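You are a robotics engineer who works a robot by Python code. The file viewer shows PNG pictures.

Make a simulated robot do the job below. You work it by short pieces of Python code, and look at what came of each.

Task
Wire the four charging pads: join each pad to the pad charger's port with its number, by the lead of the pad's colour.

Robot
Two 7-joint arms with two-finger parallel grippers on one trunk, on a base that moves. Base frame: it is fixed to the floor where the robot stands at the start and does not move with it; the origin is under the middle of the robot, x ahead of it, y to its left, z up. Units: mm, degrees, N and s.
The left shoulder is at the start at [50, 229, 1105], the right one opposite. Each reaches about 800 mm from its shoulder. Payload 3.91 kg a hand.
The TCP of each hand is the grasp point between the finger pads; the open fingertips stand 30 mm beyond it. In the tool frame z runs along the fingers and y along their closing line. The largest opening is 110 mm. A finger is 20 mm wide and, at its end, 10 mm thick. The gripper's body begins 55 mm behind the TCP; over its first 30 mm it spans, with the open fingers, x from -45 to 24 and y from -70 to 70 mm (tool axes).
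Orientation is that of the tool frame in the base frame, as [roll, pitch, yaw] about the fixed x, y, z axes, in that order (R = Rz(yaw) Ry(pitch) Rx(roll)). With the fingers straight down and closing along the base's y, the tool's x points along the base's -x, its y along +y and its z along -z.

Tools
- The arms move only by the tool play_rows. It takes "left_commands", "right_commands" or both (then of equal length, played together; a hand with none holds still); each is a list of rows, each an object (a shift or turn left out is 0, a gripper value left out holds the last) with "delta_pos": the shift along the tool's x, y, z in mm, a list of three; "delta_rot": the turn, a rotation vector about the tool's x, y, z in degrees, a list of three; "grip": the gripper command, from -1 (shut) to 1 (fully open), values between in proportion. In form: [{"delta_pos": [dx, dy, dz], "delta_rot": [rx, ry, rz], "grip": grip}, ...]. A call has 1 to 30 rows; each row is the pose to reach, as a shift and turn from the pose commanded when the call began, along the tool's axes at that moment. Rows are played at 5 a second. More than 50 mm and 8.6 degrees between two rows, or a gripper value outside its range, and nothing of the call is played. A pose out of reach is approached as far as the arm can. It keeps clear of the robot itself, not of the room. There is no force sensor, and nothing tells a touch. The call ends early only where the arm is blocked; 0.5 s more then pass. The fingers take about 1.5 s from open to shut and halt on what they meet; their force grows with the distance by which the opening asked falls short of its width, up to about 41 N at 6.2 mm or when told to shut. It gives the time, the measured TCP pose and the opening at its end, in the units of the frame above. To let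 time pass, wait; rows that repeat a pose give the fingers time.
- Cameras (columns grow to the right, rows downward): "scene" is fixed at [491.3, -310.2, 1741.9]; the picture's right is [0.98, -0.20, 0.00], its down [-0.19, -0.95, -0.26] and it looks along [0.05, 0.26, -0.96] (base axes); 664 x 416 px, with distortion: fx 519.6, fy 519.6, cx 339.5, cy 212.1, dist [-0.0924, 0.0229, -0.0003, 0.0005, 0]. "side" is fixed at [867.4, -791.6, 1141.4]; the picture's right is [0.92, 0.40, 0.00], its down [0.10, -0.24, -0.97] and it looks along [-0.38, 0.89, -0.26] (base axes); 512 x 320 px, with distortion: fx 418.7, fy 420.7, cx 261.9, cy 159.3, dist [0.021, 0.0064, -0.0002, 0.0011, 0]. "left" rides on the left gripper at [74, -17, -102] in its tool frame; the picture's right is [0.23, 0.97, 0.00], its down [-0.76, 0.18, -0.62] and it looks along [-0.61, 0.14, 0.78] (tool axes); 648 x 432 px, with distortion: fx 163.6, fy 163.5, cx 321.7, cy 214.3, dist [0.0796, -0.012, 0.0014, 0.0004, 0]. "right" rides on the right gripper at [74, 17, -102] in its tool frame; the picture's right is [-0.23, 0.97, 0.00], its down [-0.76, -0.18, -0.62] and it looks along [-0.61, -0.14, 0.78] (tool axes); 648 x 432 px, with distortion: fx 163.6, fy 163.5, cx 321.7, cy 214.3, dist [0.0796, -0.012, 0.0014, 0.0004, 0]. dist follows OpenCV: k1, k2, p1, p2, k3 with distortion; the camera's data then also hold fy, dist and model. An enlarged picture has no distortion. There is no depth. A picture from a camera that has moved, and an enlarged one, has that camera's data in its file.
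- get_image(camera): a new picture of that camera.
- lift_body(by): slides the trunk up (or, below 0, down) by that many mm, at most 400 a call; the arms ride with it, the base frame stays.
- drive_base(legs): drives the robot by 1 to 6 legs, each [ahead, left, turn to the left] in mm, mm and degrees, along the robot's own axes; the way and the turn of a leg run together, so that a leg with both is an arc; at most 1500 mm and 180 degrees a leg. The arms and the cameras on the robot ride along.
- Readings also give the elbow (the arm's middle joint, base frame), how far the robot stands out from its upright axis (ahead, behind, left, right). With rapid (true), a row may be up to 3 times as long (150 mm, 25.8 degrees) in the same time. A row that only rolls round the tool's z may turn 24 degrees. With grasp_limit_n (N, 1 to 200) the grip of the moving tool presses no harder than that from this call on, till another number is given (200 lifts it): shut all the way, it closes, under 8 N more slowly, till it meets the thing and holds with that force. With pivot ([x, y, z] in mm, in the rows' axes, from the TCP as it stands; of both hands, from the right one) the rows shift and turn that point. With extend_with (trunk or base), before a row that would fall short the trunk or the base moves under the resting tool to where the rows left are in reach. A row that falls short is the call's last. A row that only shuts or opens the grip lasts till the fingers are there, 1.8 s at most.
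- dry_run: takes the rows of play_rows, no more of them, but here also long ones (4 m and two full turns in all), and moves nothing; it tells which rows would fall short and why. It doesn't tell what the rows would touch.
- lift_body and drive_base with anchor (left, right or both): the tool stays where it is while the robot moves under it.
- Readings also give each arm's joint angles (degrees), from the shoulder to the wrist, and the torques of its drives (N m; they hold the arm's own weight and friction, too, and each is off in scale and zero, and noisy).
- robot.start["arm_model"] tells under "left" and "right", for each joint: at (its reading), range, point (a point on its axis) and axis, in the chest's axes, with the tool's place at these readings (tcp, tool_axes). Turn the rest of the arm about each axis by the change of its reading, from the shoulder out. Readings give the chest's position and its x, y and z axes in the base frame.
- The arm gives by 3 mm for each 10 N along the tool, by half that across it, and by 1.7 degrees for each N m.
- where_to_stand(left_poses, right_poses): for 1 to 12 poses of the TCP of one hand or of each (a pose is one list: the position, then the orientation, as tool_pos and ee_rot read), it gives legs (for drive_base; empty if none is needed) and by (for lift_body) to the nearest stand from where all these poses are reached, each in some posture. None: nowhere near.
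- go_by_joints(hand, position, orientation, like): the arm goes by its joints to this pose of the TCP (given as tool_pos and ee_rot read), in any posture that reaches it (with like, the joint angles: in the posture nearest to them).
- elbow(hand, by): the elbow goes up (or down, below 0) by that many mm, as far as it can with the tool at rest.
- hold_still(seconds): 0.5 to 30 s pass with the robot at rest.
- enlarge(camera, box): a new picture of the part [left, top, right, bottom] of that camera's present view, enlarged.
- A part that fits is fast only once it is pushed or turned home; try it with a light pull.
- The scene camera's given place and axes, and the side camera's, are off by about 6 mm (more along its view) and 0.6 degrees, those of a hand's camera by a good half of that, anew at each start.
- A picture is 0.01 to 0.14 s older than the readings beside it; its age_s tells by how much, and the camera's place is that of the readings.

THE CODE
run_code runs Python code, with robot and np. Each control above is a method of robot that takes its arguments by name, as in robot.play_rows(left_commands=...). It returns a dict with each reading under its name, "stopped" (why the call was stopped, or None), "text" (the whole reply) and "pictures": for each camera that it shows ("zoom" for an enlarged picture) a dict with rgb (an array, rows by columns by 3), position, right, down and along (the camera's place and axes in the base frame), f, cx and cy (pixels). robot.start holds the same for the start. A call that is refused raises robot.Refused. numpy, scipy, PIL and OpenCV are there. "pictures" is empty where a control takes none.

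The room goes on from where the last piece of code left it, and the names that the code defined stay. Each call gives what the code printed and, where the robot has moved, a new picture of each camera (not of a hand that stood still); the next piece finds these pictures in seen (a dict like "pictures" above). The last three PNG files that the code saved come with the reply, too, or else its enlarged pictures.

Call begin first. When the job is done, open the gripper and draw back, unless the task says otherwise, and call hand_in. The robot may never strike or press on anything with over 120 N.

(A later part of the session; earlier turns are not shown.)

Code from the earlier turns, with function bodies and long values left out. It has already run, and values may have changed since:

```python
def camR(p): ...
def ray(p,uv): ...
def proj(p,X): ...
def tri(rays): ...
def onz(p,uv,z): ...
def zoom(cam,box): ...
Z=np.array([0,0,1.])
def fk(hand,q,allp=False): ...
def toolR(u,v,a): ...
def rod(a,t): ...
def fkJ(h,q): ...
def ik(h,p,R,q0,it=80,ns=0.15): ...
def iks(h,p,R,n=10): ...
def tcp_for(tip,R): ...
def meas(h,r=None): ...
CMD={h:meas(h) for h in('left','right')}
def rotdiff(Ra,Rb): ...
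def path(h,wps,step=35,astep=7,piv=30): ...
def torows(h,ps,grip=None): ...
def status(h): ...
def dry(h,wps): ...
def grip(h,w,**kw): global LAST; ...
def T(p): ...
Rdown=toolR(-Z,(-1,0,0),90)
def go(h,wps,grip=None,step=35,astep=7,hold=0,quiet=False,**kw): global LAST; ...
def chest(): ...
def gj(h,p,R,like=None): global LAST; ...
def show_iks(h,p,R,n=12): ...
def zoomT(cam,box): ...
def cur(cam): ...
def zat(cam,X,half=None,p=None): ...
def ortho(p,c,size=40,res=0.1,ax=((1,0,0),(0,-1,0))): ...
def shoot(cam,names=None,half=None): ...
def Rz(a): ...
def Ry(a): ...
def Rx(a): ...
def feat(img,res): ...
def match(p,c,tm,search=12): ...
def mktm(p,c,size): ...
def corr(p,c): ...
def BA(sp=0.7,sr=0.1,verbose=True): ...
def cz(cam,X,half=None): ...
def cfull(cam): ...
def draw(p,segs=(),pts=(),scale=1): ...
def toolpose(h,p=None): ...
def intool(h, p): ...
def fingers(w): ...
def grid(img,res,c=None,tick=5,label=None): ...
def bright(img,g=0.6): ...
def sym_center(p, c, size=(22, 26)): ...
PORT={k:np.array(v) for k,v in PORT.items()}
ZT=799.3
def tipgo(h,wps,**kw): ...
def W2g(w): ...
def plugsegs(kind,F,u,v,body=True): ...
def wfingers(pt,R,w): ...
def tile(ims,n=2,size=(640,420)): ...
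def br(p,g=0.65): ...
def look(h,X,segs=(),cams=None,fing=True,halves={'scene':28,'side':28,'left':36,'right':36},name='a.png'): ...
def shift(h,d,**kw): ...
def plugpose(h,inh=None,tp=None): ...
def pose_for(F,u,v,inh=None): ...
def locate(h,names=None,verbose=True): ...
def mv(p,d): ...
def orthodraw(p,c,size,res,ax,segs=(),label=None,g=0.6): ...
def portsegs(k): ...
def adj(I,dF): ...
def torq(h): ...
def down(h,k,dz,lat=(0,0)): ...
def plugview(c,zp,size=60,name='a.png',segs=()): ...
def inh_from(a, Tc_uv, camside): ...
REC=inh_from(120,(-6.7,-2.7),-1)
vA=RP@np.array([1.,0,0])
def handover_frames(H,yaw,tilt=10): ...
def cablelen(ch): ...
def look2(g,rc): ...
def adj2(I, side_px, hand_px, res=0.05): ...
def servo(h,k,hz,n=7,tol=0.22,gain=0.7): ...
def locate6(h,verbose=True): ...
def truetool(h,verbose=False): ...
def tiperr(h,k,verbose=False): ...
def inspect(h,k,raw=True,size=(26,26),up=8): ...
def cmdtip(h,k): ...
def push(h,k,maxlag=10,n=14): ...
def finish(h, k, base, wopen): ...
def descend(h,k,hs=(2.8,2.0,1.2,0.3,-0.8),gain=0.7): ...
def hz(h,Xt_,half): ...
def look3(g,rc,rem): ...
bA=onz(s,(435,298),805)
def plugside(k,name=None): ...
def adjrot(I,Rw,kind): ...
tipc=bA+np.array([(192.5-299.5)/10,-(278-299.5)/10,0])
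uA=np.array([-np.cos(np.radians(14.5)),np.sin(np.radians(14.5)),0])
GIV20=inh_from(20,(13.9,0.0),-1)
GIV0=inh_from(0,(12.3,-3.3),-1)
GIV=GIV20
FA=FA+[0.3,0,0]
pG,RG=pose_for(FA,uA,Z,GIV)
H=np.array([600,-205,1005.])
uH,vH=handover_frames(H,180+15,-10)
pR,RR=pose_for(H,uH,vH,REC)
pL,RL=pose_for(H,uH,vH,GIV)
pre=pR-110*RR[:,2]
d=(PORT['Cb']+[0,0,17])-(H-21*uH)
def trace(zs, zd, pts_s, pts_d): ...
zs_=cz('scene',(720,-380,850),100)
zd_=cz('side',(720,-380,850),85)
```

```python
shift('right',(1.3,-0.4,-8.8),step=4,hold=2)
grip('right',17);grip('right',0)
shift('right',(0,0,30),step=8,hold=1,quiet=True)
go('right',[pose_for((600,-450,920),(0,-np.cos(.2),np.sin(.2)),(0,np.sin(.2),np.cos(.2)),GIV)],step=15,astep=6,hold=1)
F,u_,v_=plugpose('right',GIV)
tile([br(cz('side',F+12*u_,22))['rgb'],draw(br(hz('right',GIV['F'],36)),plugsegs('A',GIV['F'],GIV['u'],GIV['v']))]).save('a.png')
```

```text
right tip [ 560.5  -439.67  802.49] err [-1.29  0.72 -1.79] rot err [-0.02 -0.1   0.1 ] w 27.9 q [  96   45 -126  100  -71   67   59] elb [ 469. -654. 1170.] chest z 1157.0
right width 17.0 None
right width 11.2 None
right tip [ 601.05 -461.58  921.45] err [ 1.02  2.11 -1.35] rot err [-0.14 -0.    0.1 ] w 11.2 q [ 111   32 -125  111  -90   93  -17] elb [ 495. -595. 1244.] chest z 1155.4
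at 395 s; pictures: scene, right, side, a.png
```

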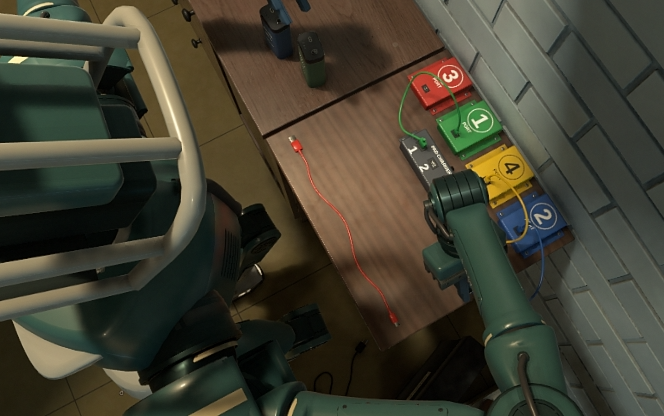

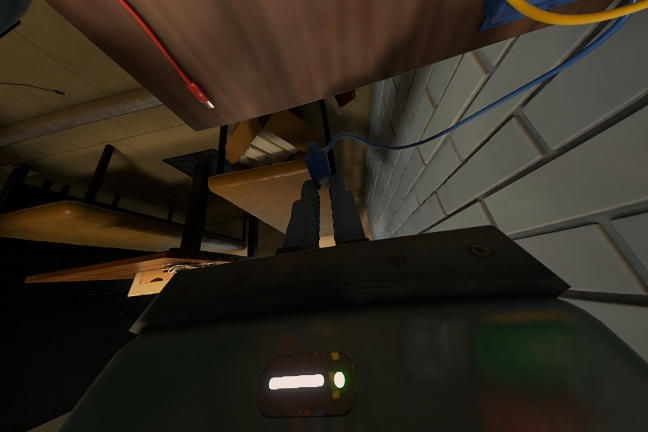

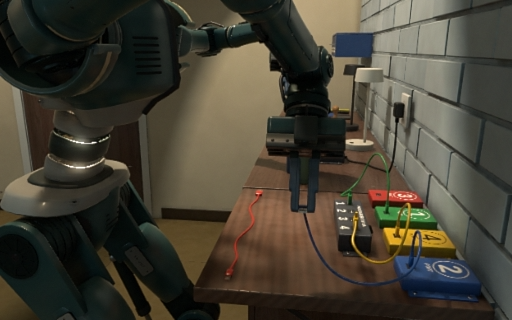

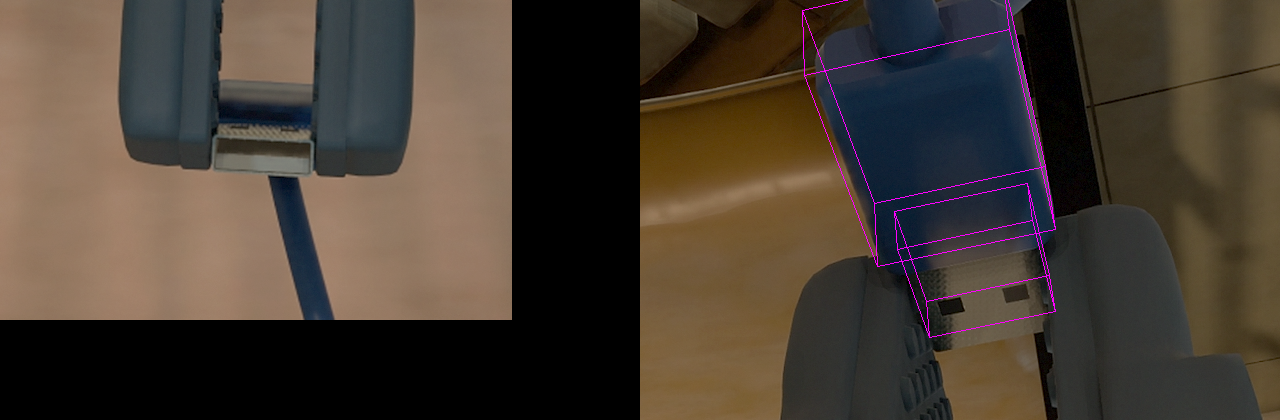

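```python
def endview():
    F,u_,v_=plugpose('right',GIV);z=cz('side',F+12*u_,20)
    return bright(ortho(z,F+12*u_,(22.01,14.01),0.04,(np.cross(v_,u_),-v_)),0.55)
ims=[endview()]
for a in(0.4,0.0,-0.25):
    go('right',[pose_for((600,-450,920),(0,-np.cos(a),np.sin(a)),(0,np.sin(a),np.cos(a)),GIV)],step=15,astep=6,hold=1,quiet=True)
    ims.append(endview())
tile(ims,2,(550,350)).save('a.png')
```

```text
at 399 s; pictures: scene, right, side, a.png
```

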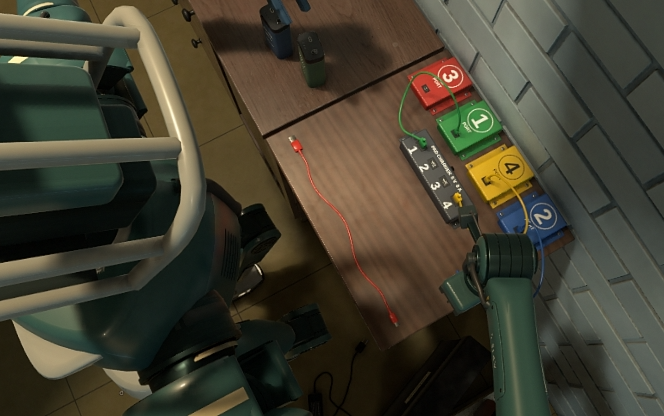

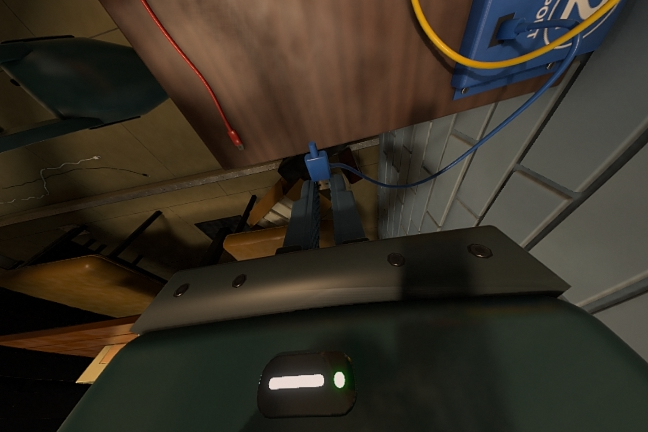

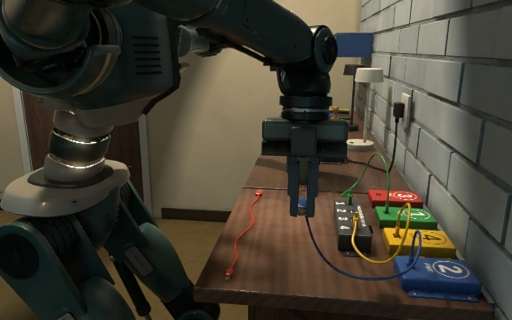

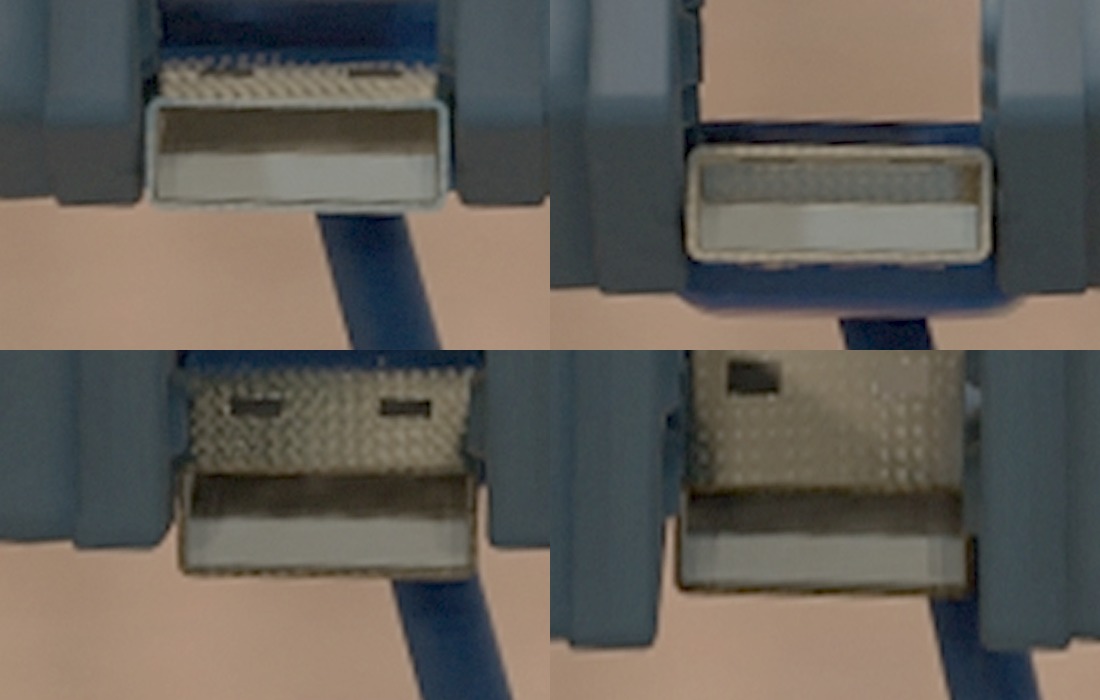

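```python
u1,v1=handover_frames(H,180+10,30)
go('right',[pose_for((640,-430,1080),u1,v1,GIV),pose_for((630,-310,1085),uH,vH,GIV)],step=15,astep=5)
ims=[br(cz('side',(700,-330,920),110))['rgb']]
go('right',[pose_for(H+[0,0,8],uH,vH,GIV)],step=12,astep=5,hold=1)
ims.append(br(cz('side',(700,-330,920),110))['rgb']);tile(ims,2,(512,320)).save('b.png')
F,u_,v_=plugpose('right',GIV)
tile([draw(br(hz('right',GIV['F']-10*GIV['u'],60)),plugsegs('A',GIV['F'],GIV['u'],GIV['v'])),br(cz('scene',F,40))['rgb']]).save('a.png')
```

```text
right tip [ 627.69 -308.65 1068.49] err [-1.74 -1.01 -2.92] rot err [ 0.21 -0.01 -0.09] w 11.2 q [ 85  53 -92  91 -11  66 -92] elb [ 434. -683. 1136.] chest z 1155.2
right tip [ 598.93 -200.67  999.24] err [-0.44  1.99 -0.12] rot err [ 0.09  0.06 -0.  ] w 11.2 q [ 78  42 -95  96 -14  49 -97] elb [ 470. -642. 1100.] chest z 1154.1
at 406 s; pictures: scene, right, side, b.png, a.png
```

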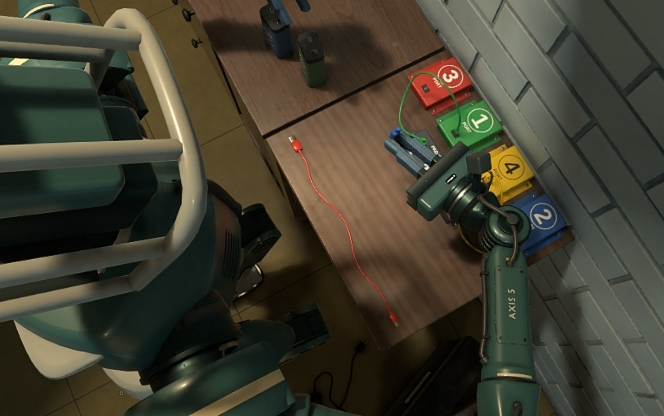

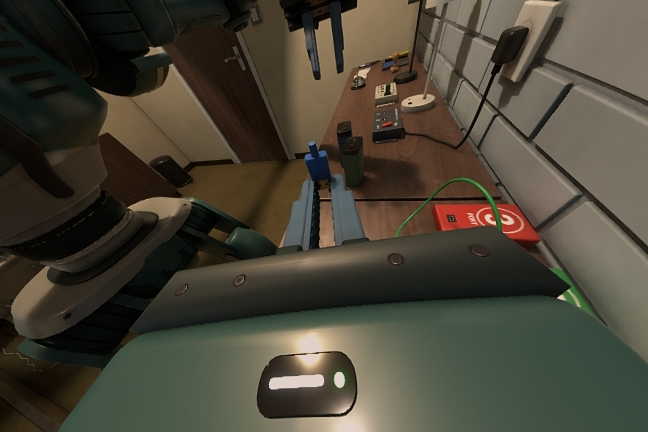

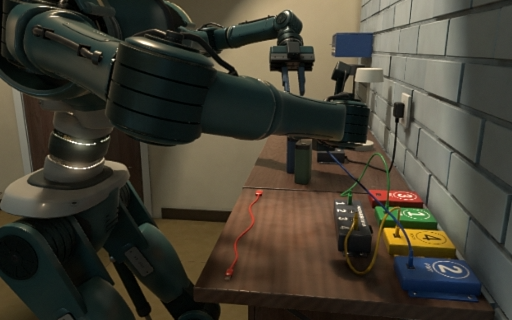

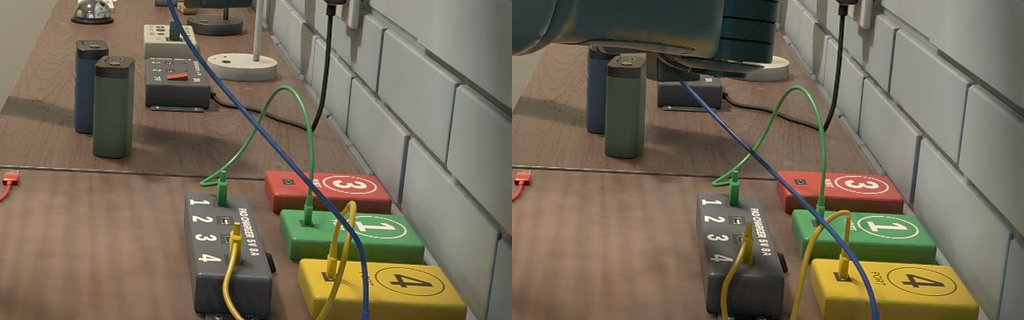

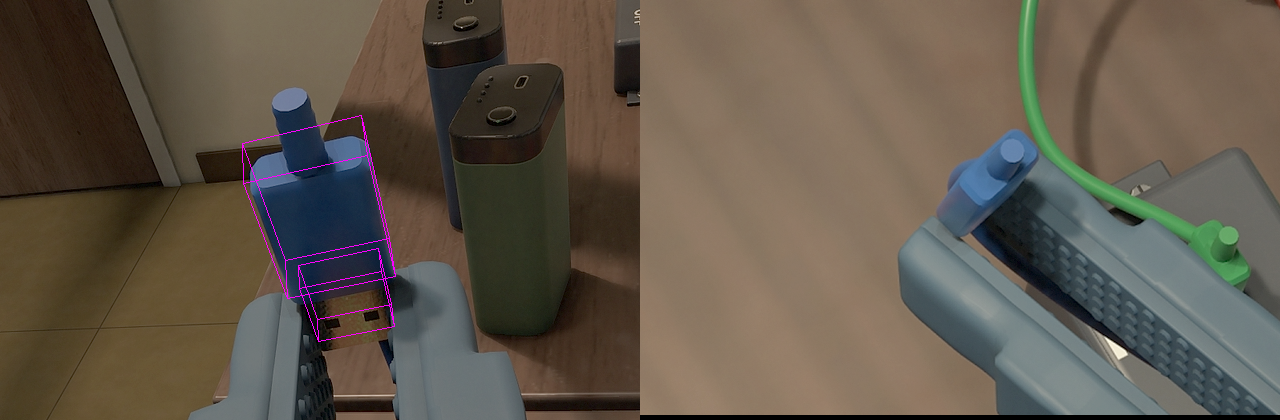

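```python
u1,v1=handover_frames(H,180+10,30);u2,v2=handover_frames(H,180,90);u3,v3=handover_frames(H,180,10)
go('right',[pose_for((620,-300,1060),u1,v1,GIV),pose_for((560,-410,1000),u2,v2,GIV),pose_for((462,-430,880),u2,v2,GIV)],step=15,astep=5)
def cableview(h):
    F,u_,v_=plugpose(h,GIV)
    return [br(hz(h,GIV['F']-10*GIV['u'],70))['rgb'],br(cz('side',F,45))['rgb']]
ims=cableview('right')
go('right',[pose_for((462,-420,885),u3,v3,GIV)],step=15,astep=5)
tile(ims+cableview('right')).save('a.png')
```

```text
right tip [ 460.45 -443.3   878.83] err [-1.62  0.65 -1.19] rot err [-0.1  -0.09  0.13] w 11.2 q [ 109   40 -127  140  -98   83    6] elb [ 473. -636. 1226.] chest z 1157.7
right tip [ 461.5  -423.71  871.6 ] err [-0.51 -1.29  0.29] rot err [ 0.    0.2  -0.15] w 11.2 q [  93   90 -130  122  -35   44 -105] elb [ 255. -757. 1144.] chest z 1153.5
at 418 s; pictures: scene, right, side, a.png
```

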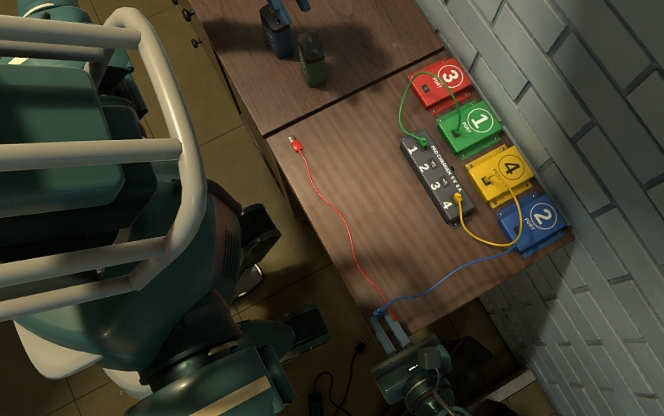

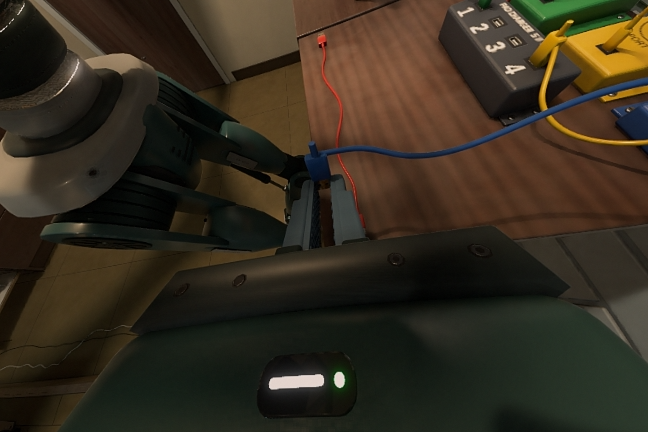

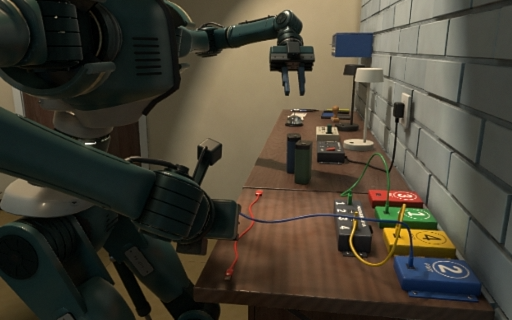

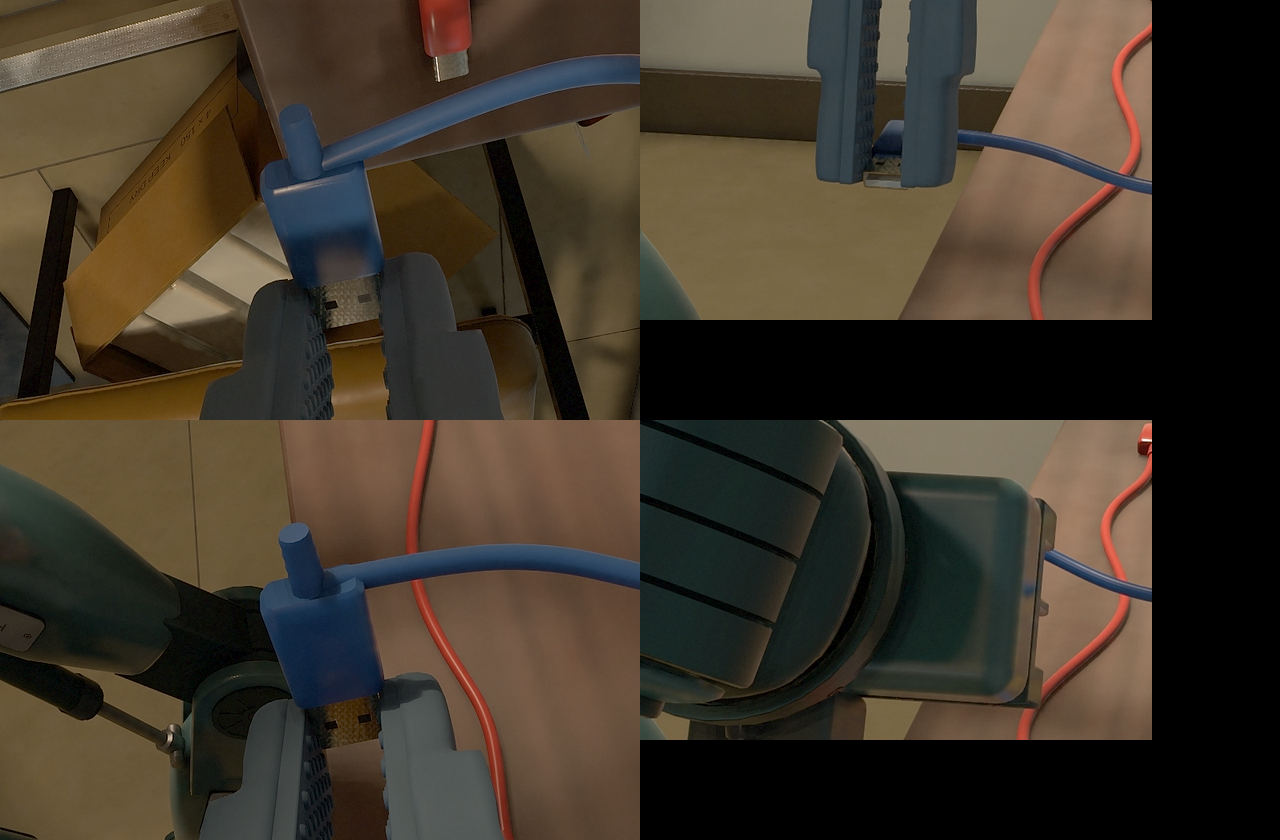

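```python
H=np.array([578,-190,980.]);uH,vH=handover_frames(H,180+5,0)
go('right',[pose_for((485,-310,955),u3,v3,GIV),pose_for((535,-235,980),u3,v3,GIV),pose_for(H,uH,vH,GIV)],step=12,astep=5,hold=1)
F,u_,v_=plugpose('right',GIV)
tile([br(hz('right',GIV['F']-10*GIV['u'],60))['rgb'],br(cz('scene',F,40))['rgb'],br(cz('side',(700,-330,900),110))['rgb'],br(cz('left',F,40))['rgb']]).save('a.png')
```

```text
right tip [ 577.35 -191.25  965.19] err [-0.79 -1.28 -0.96] rot err [ 0.1   0.04 -0.31] w 11.2 q [ 79  46 -98 111 -33  28 -78] elb [ 461. -655. 1108.] chest z 1153.0
at 423 s; pictures: scene, right, side, a.png
```

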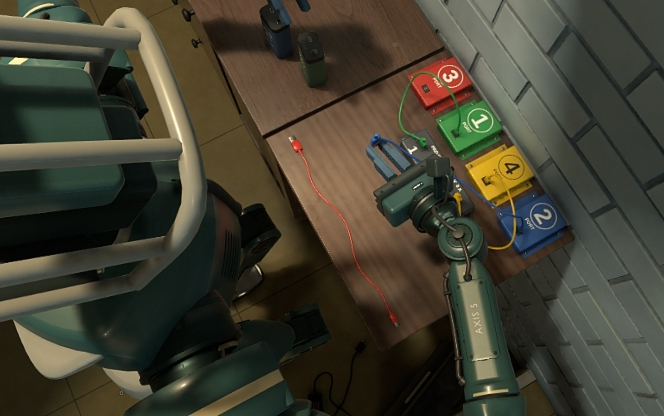

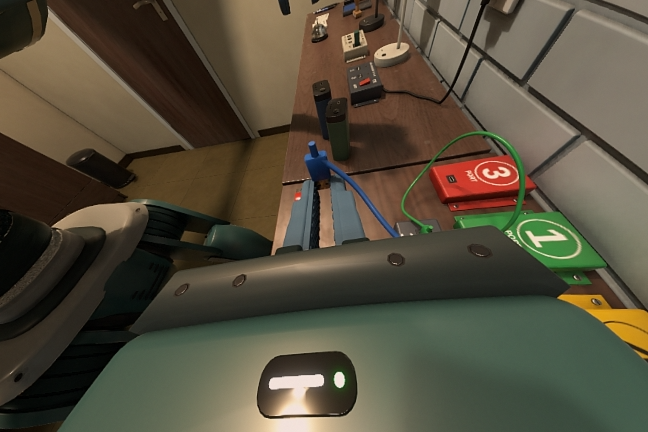

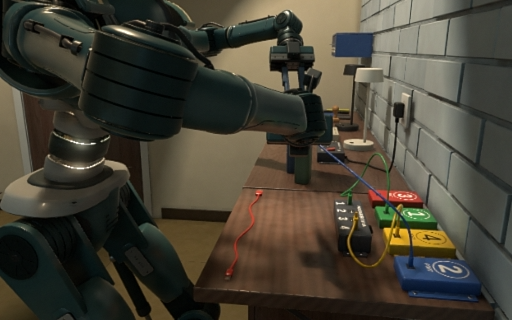

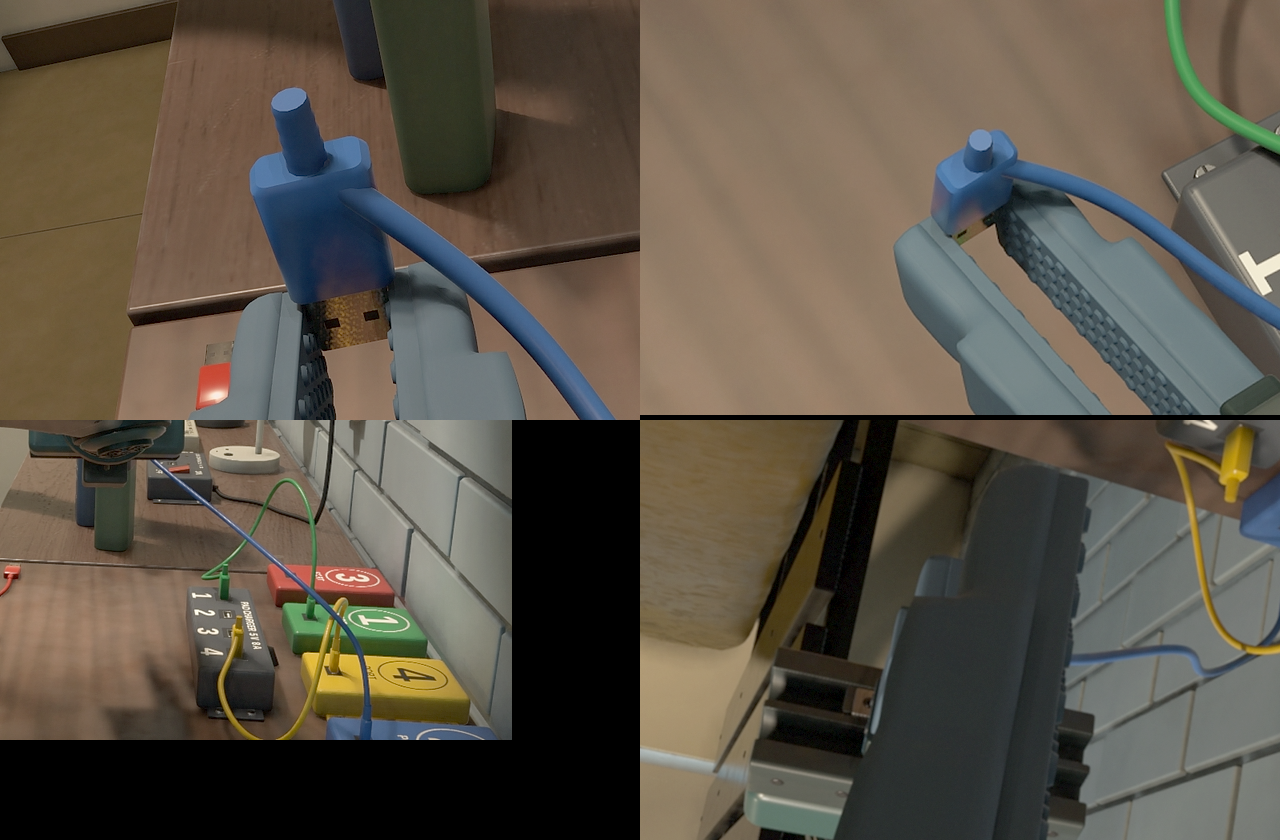

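```python
uH,vH=handover_frames(H,180+17,-8)
go('right',[pose_for(H+[-3,3,0],uH,vH,GIV)],step=12,astep=4,hold=1)
F,u_,v_=plugpose('right',GIV)
F=F+1.0*u_
pR,RR=pose_for(F,u_,v_,REC)
go('left',[(pR-110*RR[:,2],RR),(pR-50*RR[:,2],RR)],step=20,grip=W2g(32),quiet=True)
go('left',[(pR-17*RR[:,2],RR)],step=8,hold=2)
_=look3('right','left',15)
```

```text
right tip [ 573.56 -185.16  966.01] err [-1.02 -0.07 -0.27] rot err [ 0.14 -0.11 -0.28] w 11.2 q [ 69  41 -88  98 -25  47 -92] elb [ 469. -635. 1065.] chest z 1153.0
left tip [ 572.46 -178.92 1001.2 ] err [0.57 1.27 0.09] rot err [-0.12 -0.12  0.15] w 32.1 q [ 90  39 -80 121  92 -77  10] elb [ 488.  193. 1159.] chest z 1152.7
at 429 s; pictures: scene, right, left, side, a.png
```

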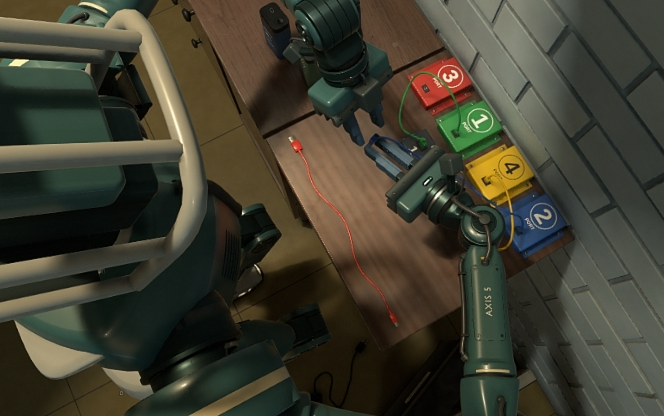

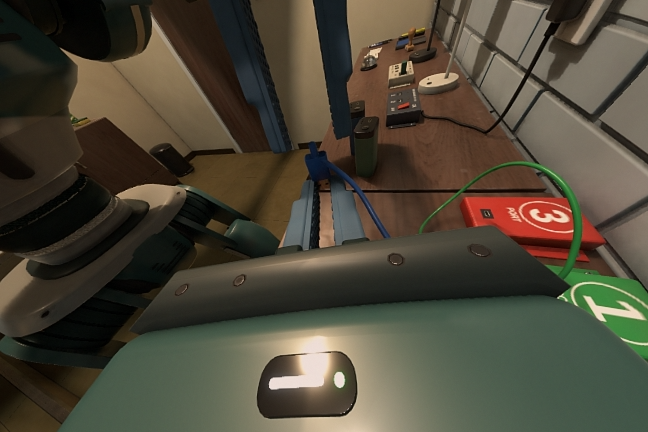

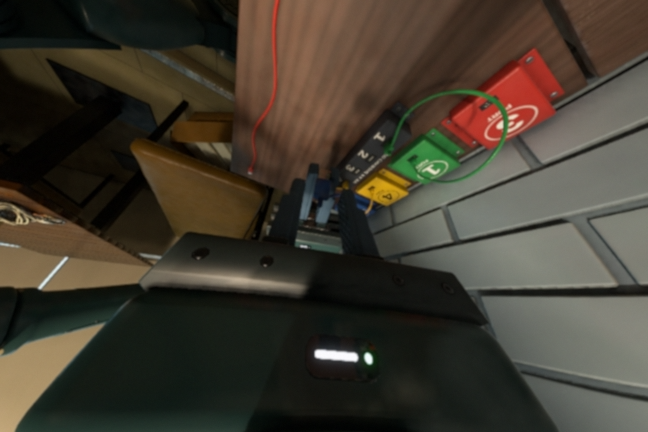

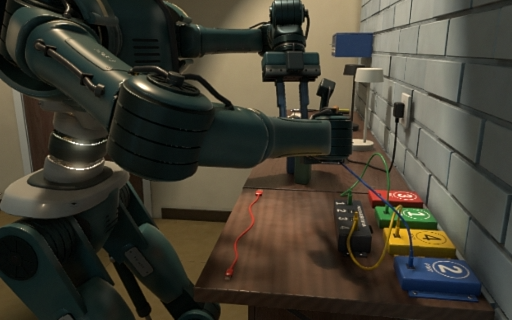

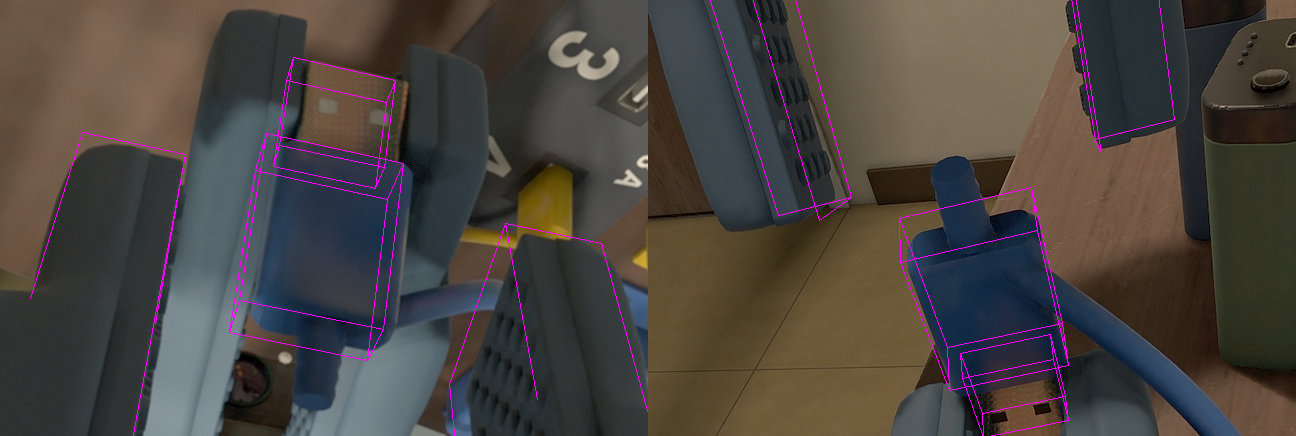

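```python
shift('left',RR@np.array([-0.7,1.0,16.2]),step=5,hold=2)
grip('left',21)
_=look3('right','left',0)
```

```text
left tip [ 574.81 -186.58  986.7 ] err [-0.04 -0.28  0.35] rot err [-0.12 -0.12  0.35] w 32.1 q [ 89  38 -81 120  90 -76  10] elb [ 496.  184. 1150.] chest z 1152.7
left width 21.4 None
at 431 s; pictures: scene, left, side, a.png
```

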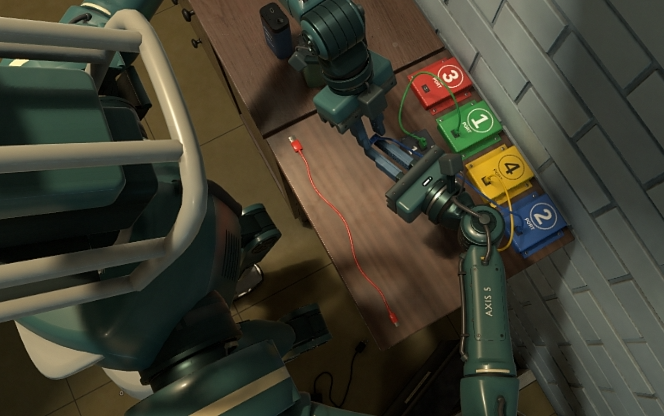

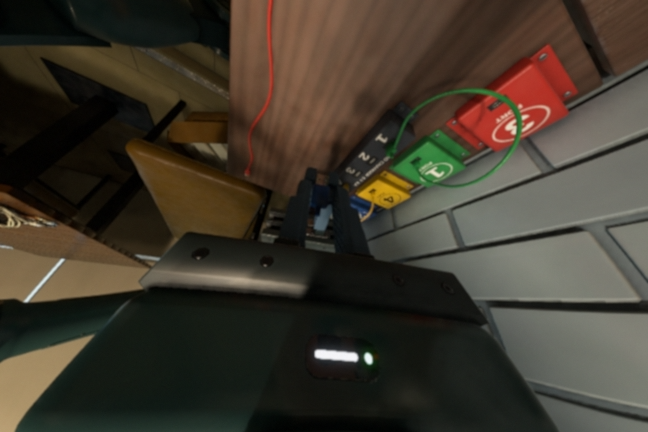

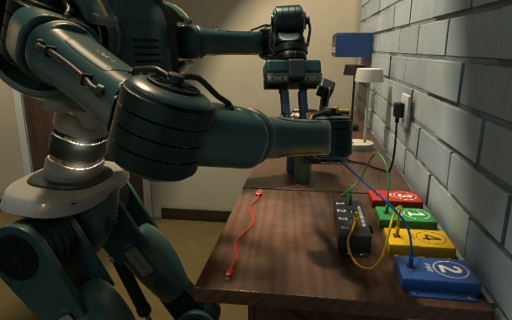

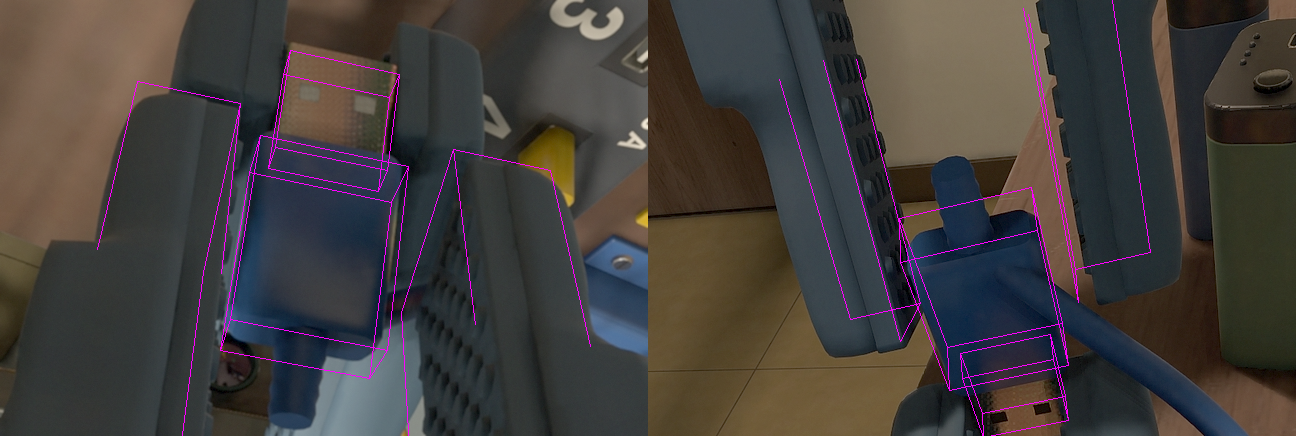

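```python
grip('left',0)
_=look3('right','left',0)
grip('right',24)
p0,R0=CMD['right']
go('right',[(p0-20*R0[:,2]+[0,0,-4],R0),(p0-32*R0[:,2]+[-45,-12,0],R0),(p0+[-60,-120,50],R0)],step=12)
go('right',[((520,-450,1080),toolR((0,1,0),Z,30)),((540,-600,1080),Rdown)])
INH=dict(REC);INH['F']=REC['F']+[-0.6,0.7,2.2]
tile([draw(br(hz('left',INH['F'],40)),plugsegs('A',INH['F'],INH['u'],INH['v'])),br(cz('side',plugpose('left')[0],40))['rgb']]).save('b.png')
```

```text
left width 14.2 None
right width 24.1 None
right tip [ 513.98 -305.72 1016.61] err [-0.61 -0.61  0.43] rot err [-0.06 -0.13 -0.29] w 24.1 q [ 70  67 -84 116 -22  56 -92] elb [ 369. -725. 1108.] chest z 1154.2
right tip [ 540.97 -599.88 1050.  ] err [0.91 0.17 0.  ] rot err [-0.1 -0.1  0.2] w 24.1 q [  96   82  -74  116  -80  109 -144] elb [ 302. -752. 1168.] chest z 1156.2
at 441 s; pictures: scene, right, left, side, a.png, b.png
```

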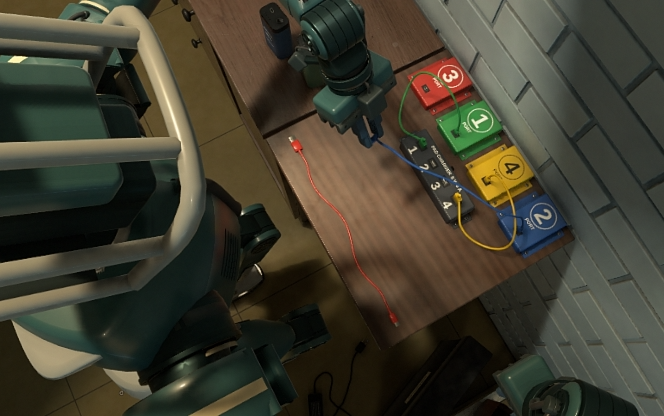

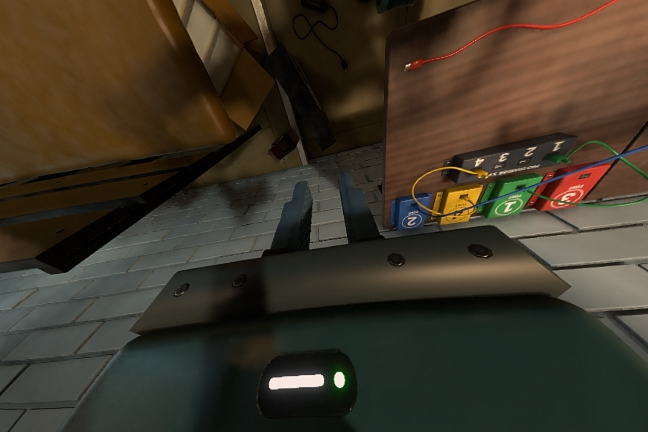

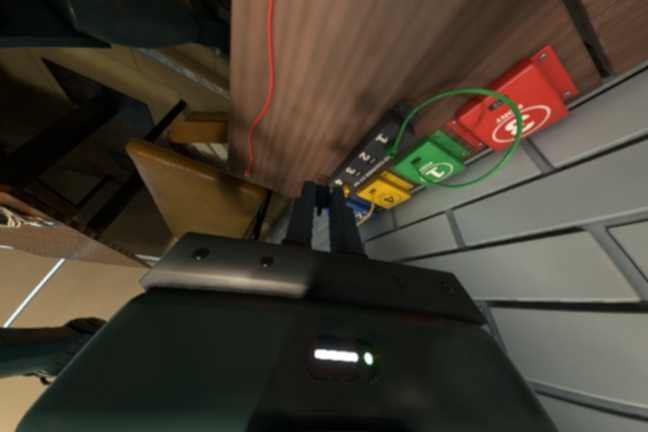

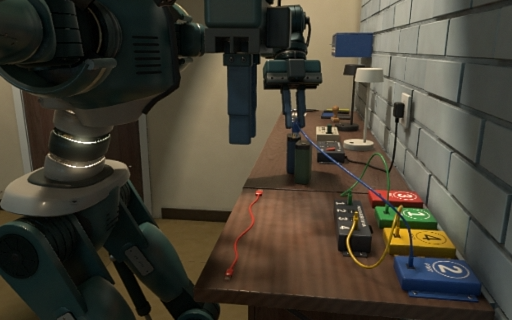

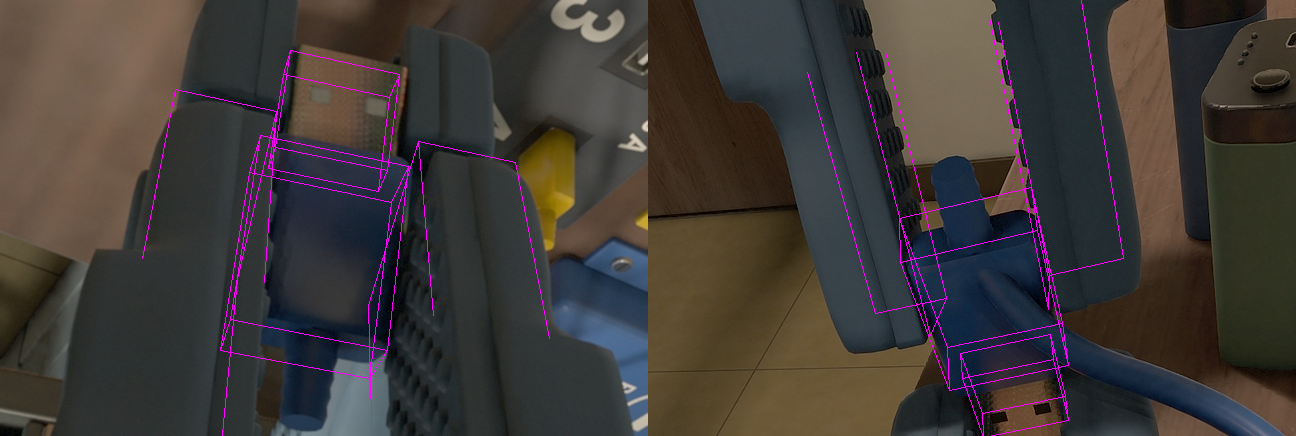

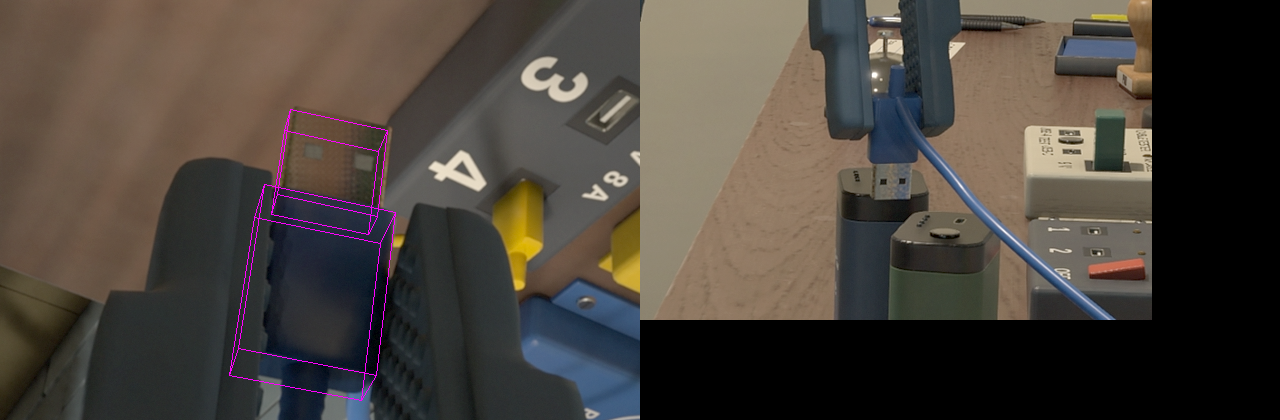

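```python
go('left',[pose_for((650,-200,1030),-Z,Rz(-40)@vA),pose_for((735,-215,1000),-Z,Rz(-15)@vA),pose_for((740,-225,940),-Z,vA)],step=12,astep=5)
ims=[br(cz('side',(730,-300,880),90))['rgb'],br(cz('right',(730,-300,880),70))['rgb']]
go('left',[pose_for(PORT['A2']+[0,0,55],-Z,vA)],step=10)
ims+=[br(cz('side',(730,-300,880),90))['rgb'],br(cz('scene',(730,-300,880),90))['rgb']]
tile(ims).save('a.png')
```

```text
left tip [ 736.84 -224.53  947.97] err [ 1.07  1.26 -0.39] rot err [-0.09 -0.2  -0.12] w 14.1 q [ 88  13 -91  91  59 -82  80] elb [ 539.   63. 1145.] chest z 1155.7
left tip [ 687.51 -231.93  896.37] err [ 1.14 -1.79 -0.34] rot err [-0.09 -0.2  -0.12] w 14.1 q [ 83  14 -95 100  52 -84  90] elb [ 541.   66. 1118.] chest z 1155.7
at 448 s; pictures: scene, left, side, a.png
```

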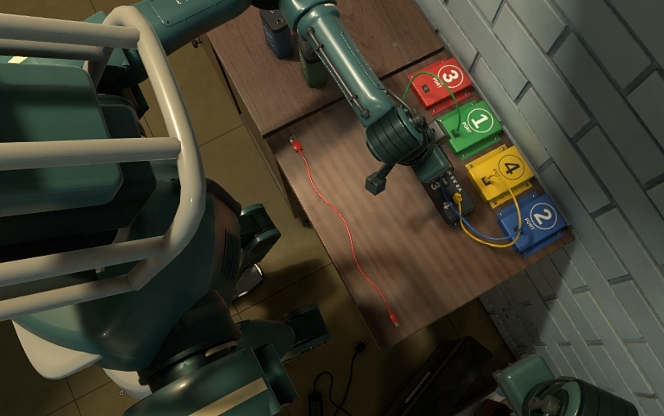

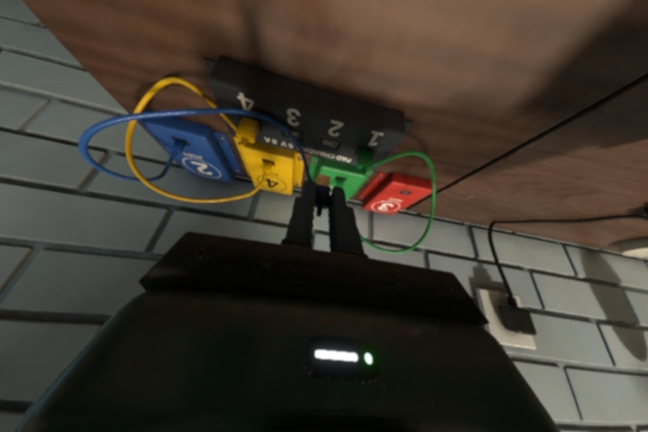

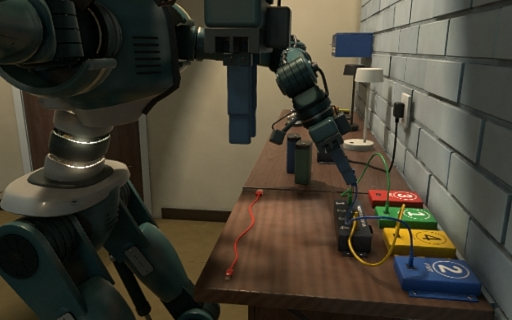

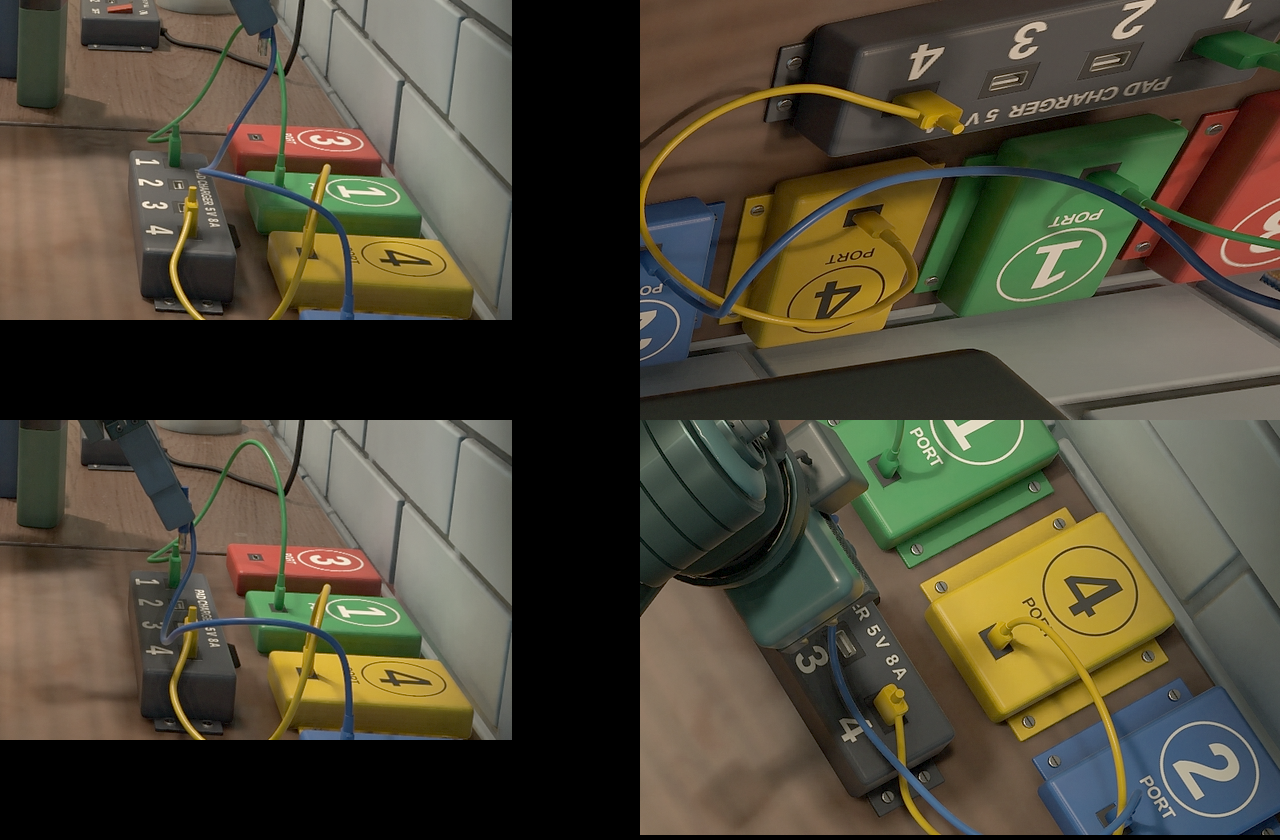

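```python
go('left',[pose_for((700,-215,990),-Z,vA),pose_for((790,-215,990),-Z,vA),pose_for((805,-240,930),-Z,vA)],step=12,astep=5)
ims=[br(cz('side',(730,-300,880),90))['rgb'],br(cz('right',(730,-300,880),70))['rgb']]
go('left',[pose_for((805,-243,885),-Z,vA)],step=8)
ims+=[br(cz('side',(730,-300,880),90))['rgb'],br(cz('right',(730,-300,880),70))['rgb']]
tile(ims).save('a.png')
```

```text
left tip [ 802.21 -241.5   937.97] err [ 1.44 -0.71 -0.39] rot err [-0.09 -0.2  -0.12] w 14.1 q [ 86   5 -90  70  58 -76  69] elb [ 546.   19. 1134.] chest z 1158.5
left tip [ 801.31 -243.84  893.97] err [ 0.54 -0.05  0.61] rot err [-0.09 -0.2  -0.12] w 14.1 q [ 82   5 -92  68  55 -73  70] elb [ 541.   14. 1114.] chest z 1158.5
at 454 s; pictures: scene, left, side, a.png
```

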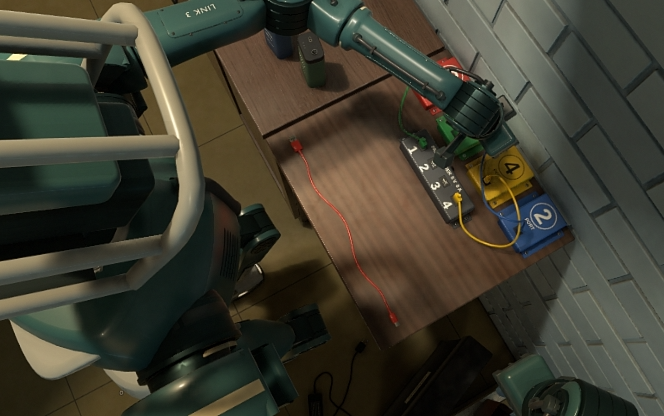

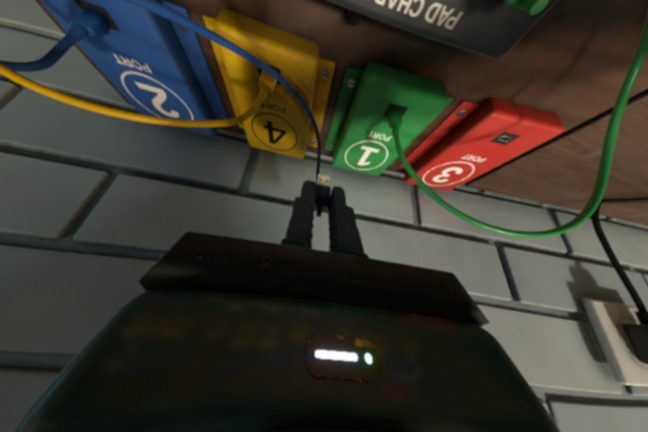

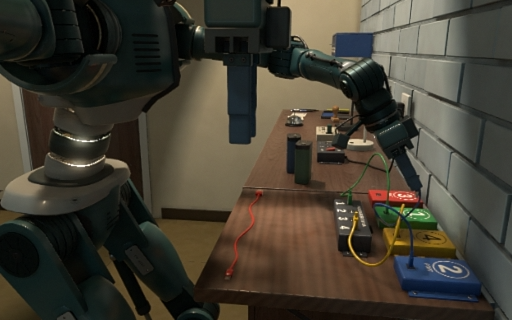

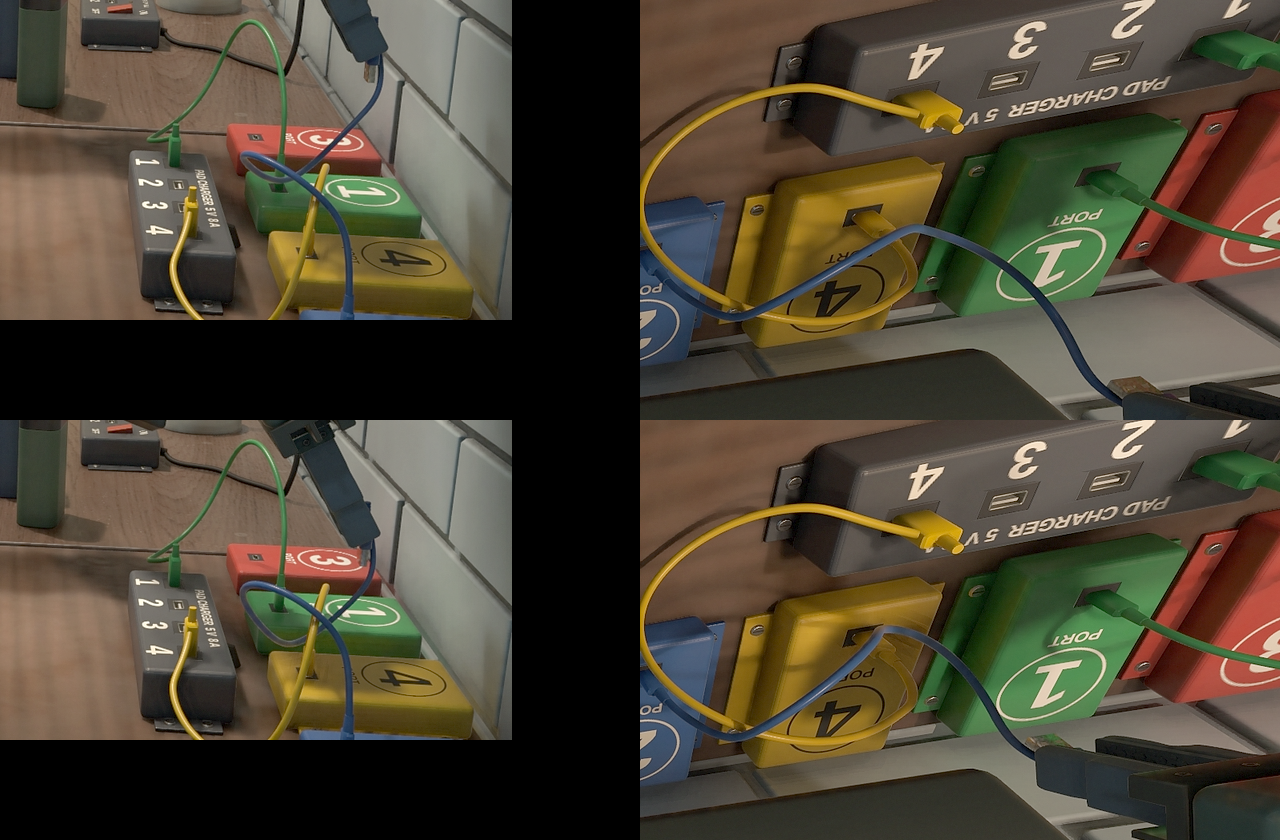

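```python
go('left',[pose_for((770,-238,868),-Z,vA),pose_for((735,-232,864),-Z,vA)],step=8)
ims=[br(cz('side',(730,-300,870),70))['rgb'],br(cz('right',(730,-300,870),60))['rgb']]
go('left',[pose_for(PORT['A2']+[0,0,28],-Z,vA)],step=8)
ims+=[br(cz('side',(730,-300,870),70))['rgb'],br(cz('right',(730,-300,870),60))['rgb']]
tile(ims).save('a.png')
```

```text
left tip [ 731.19 -232.13  872.1 ] err [ 0.37  0.66 -0.29] rot err [-0.09 -0.3  -0.12] w 14.1 q [ 79  12 -94  88  49 -78  83] elb [ 539.   55. 1099.] chest z 1162.5
left tip [ 687.36 -229.28  869.87] err [0.98 0.87 0.16] rot err [-0.09 -0.2  -0.12] w 14.1 q [ 79  14 -96  98  48 -82  90] elb [ 533.   64. 1100.] chest z 1160.2
at 458 s; pictures: scene, left, side, a.png
```

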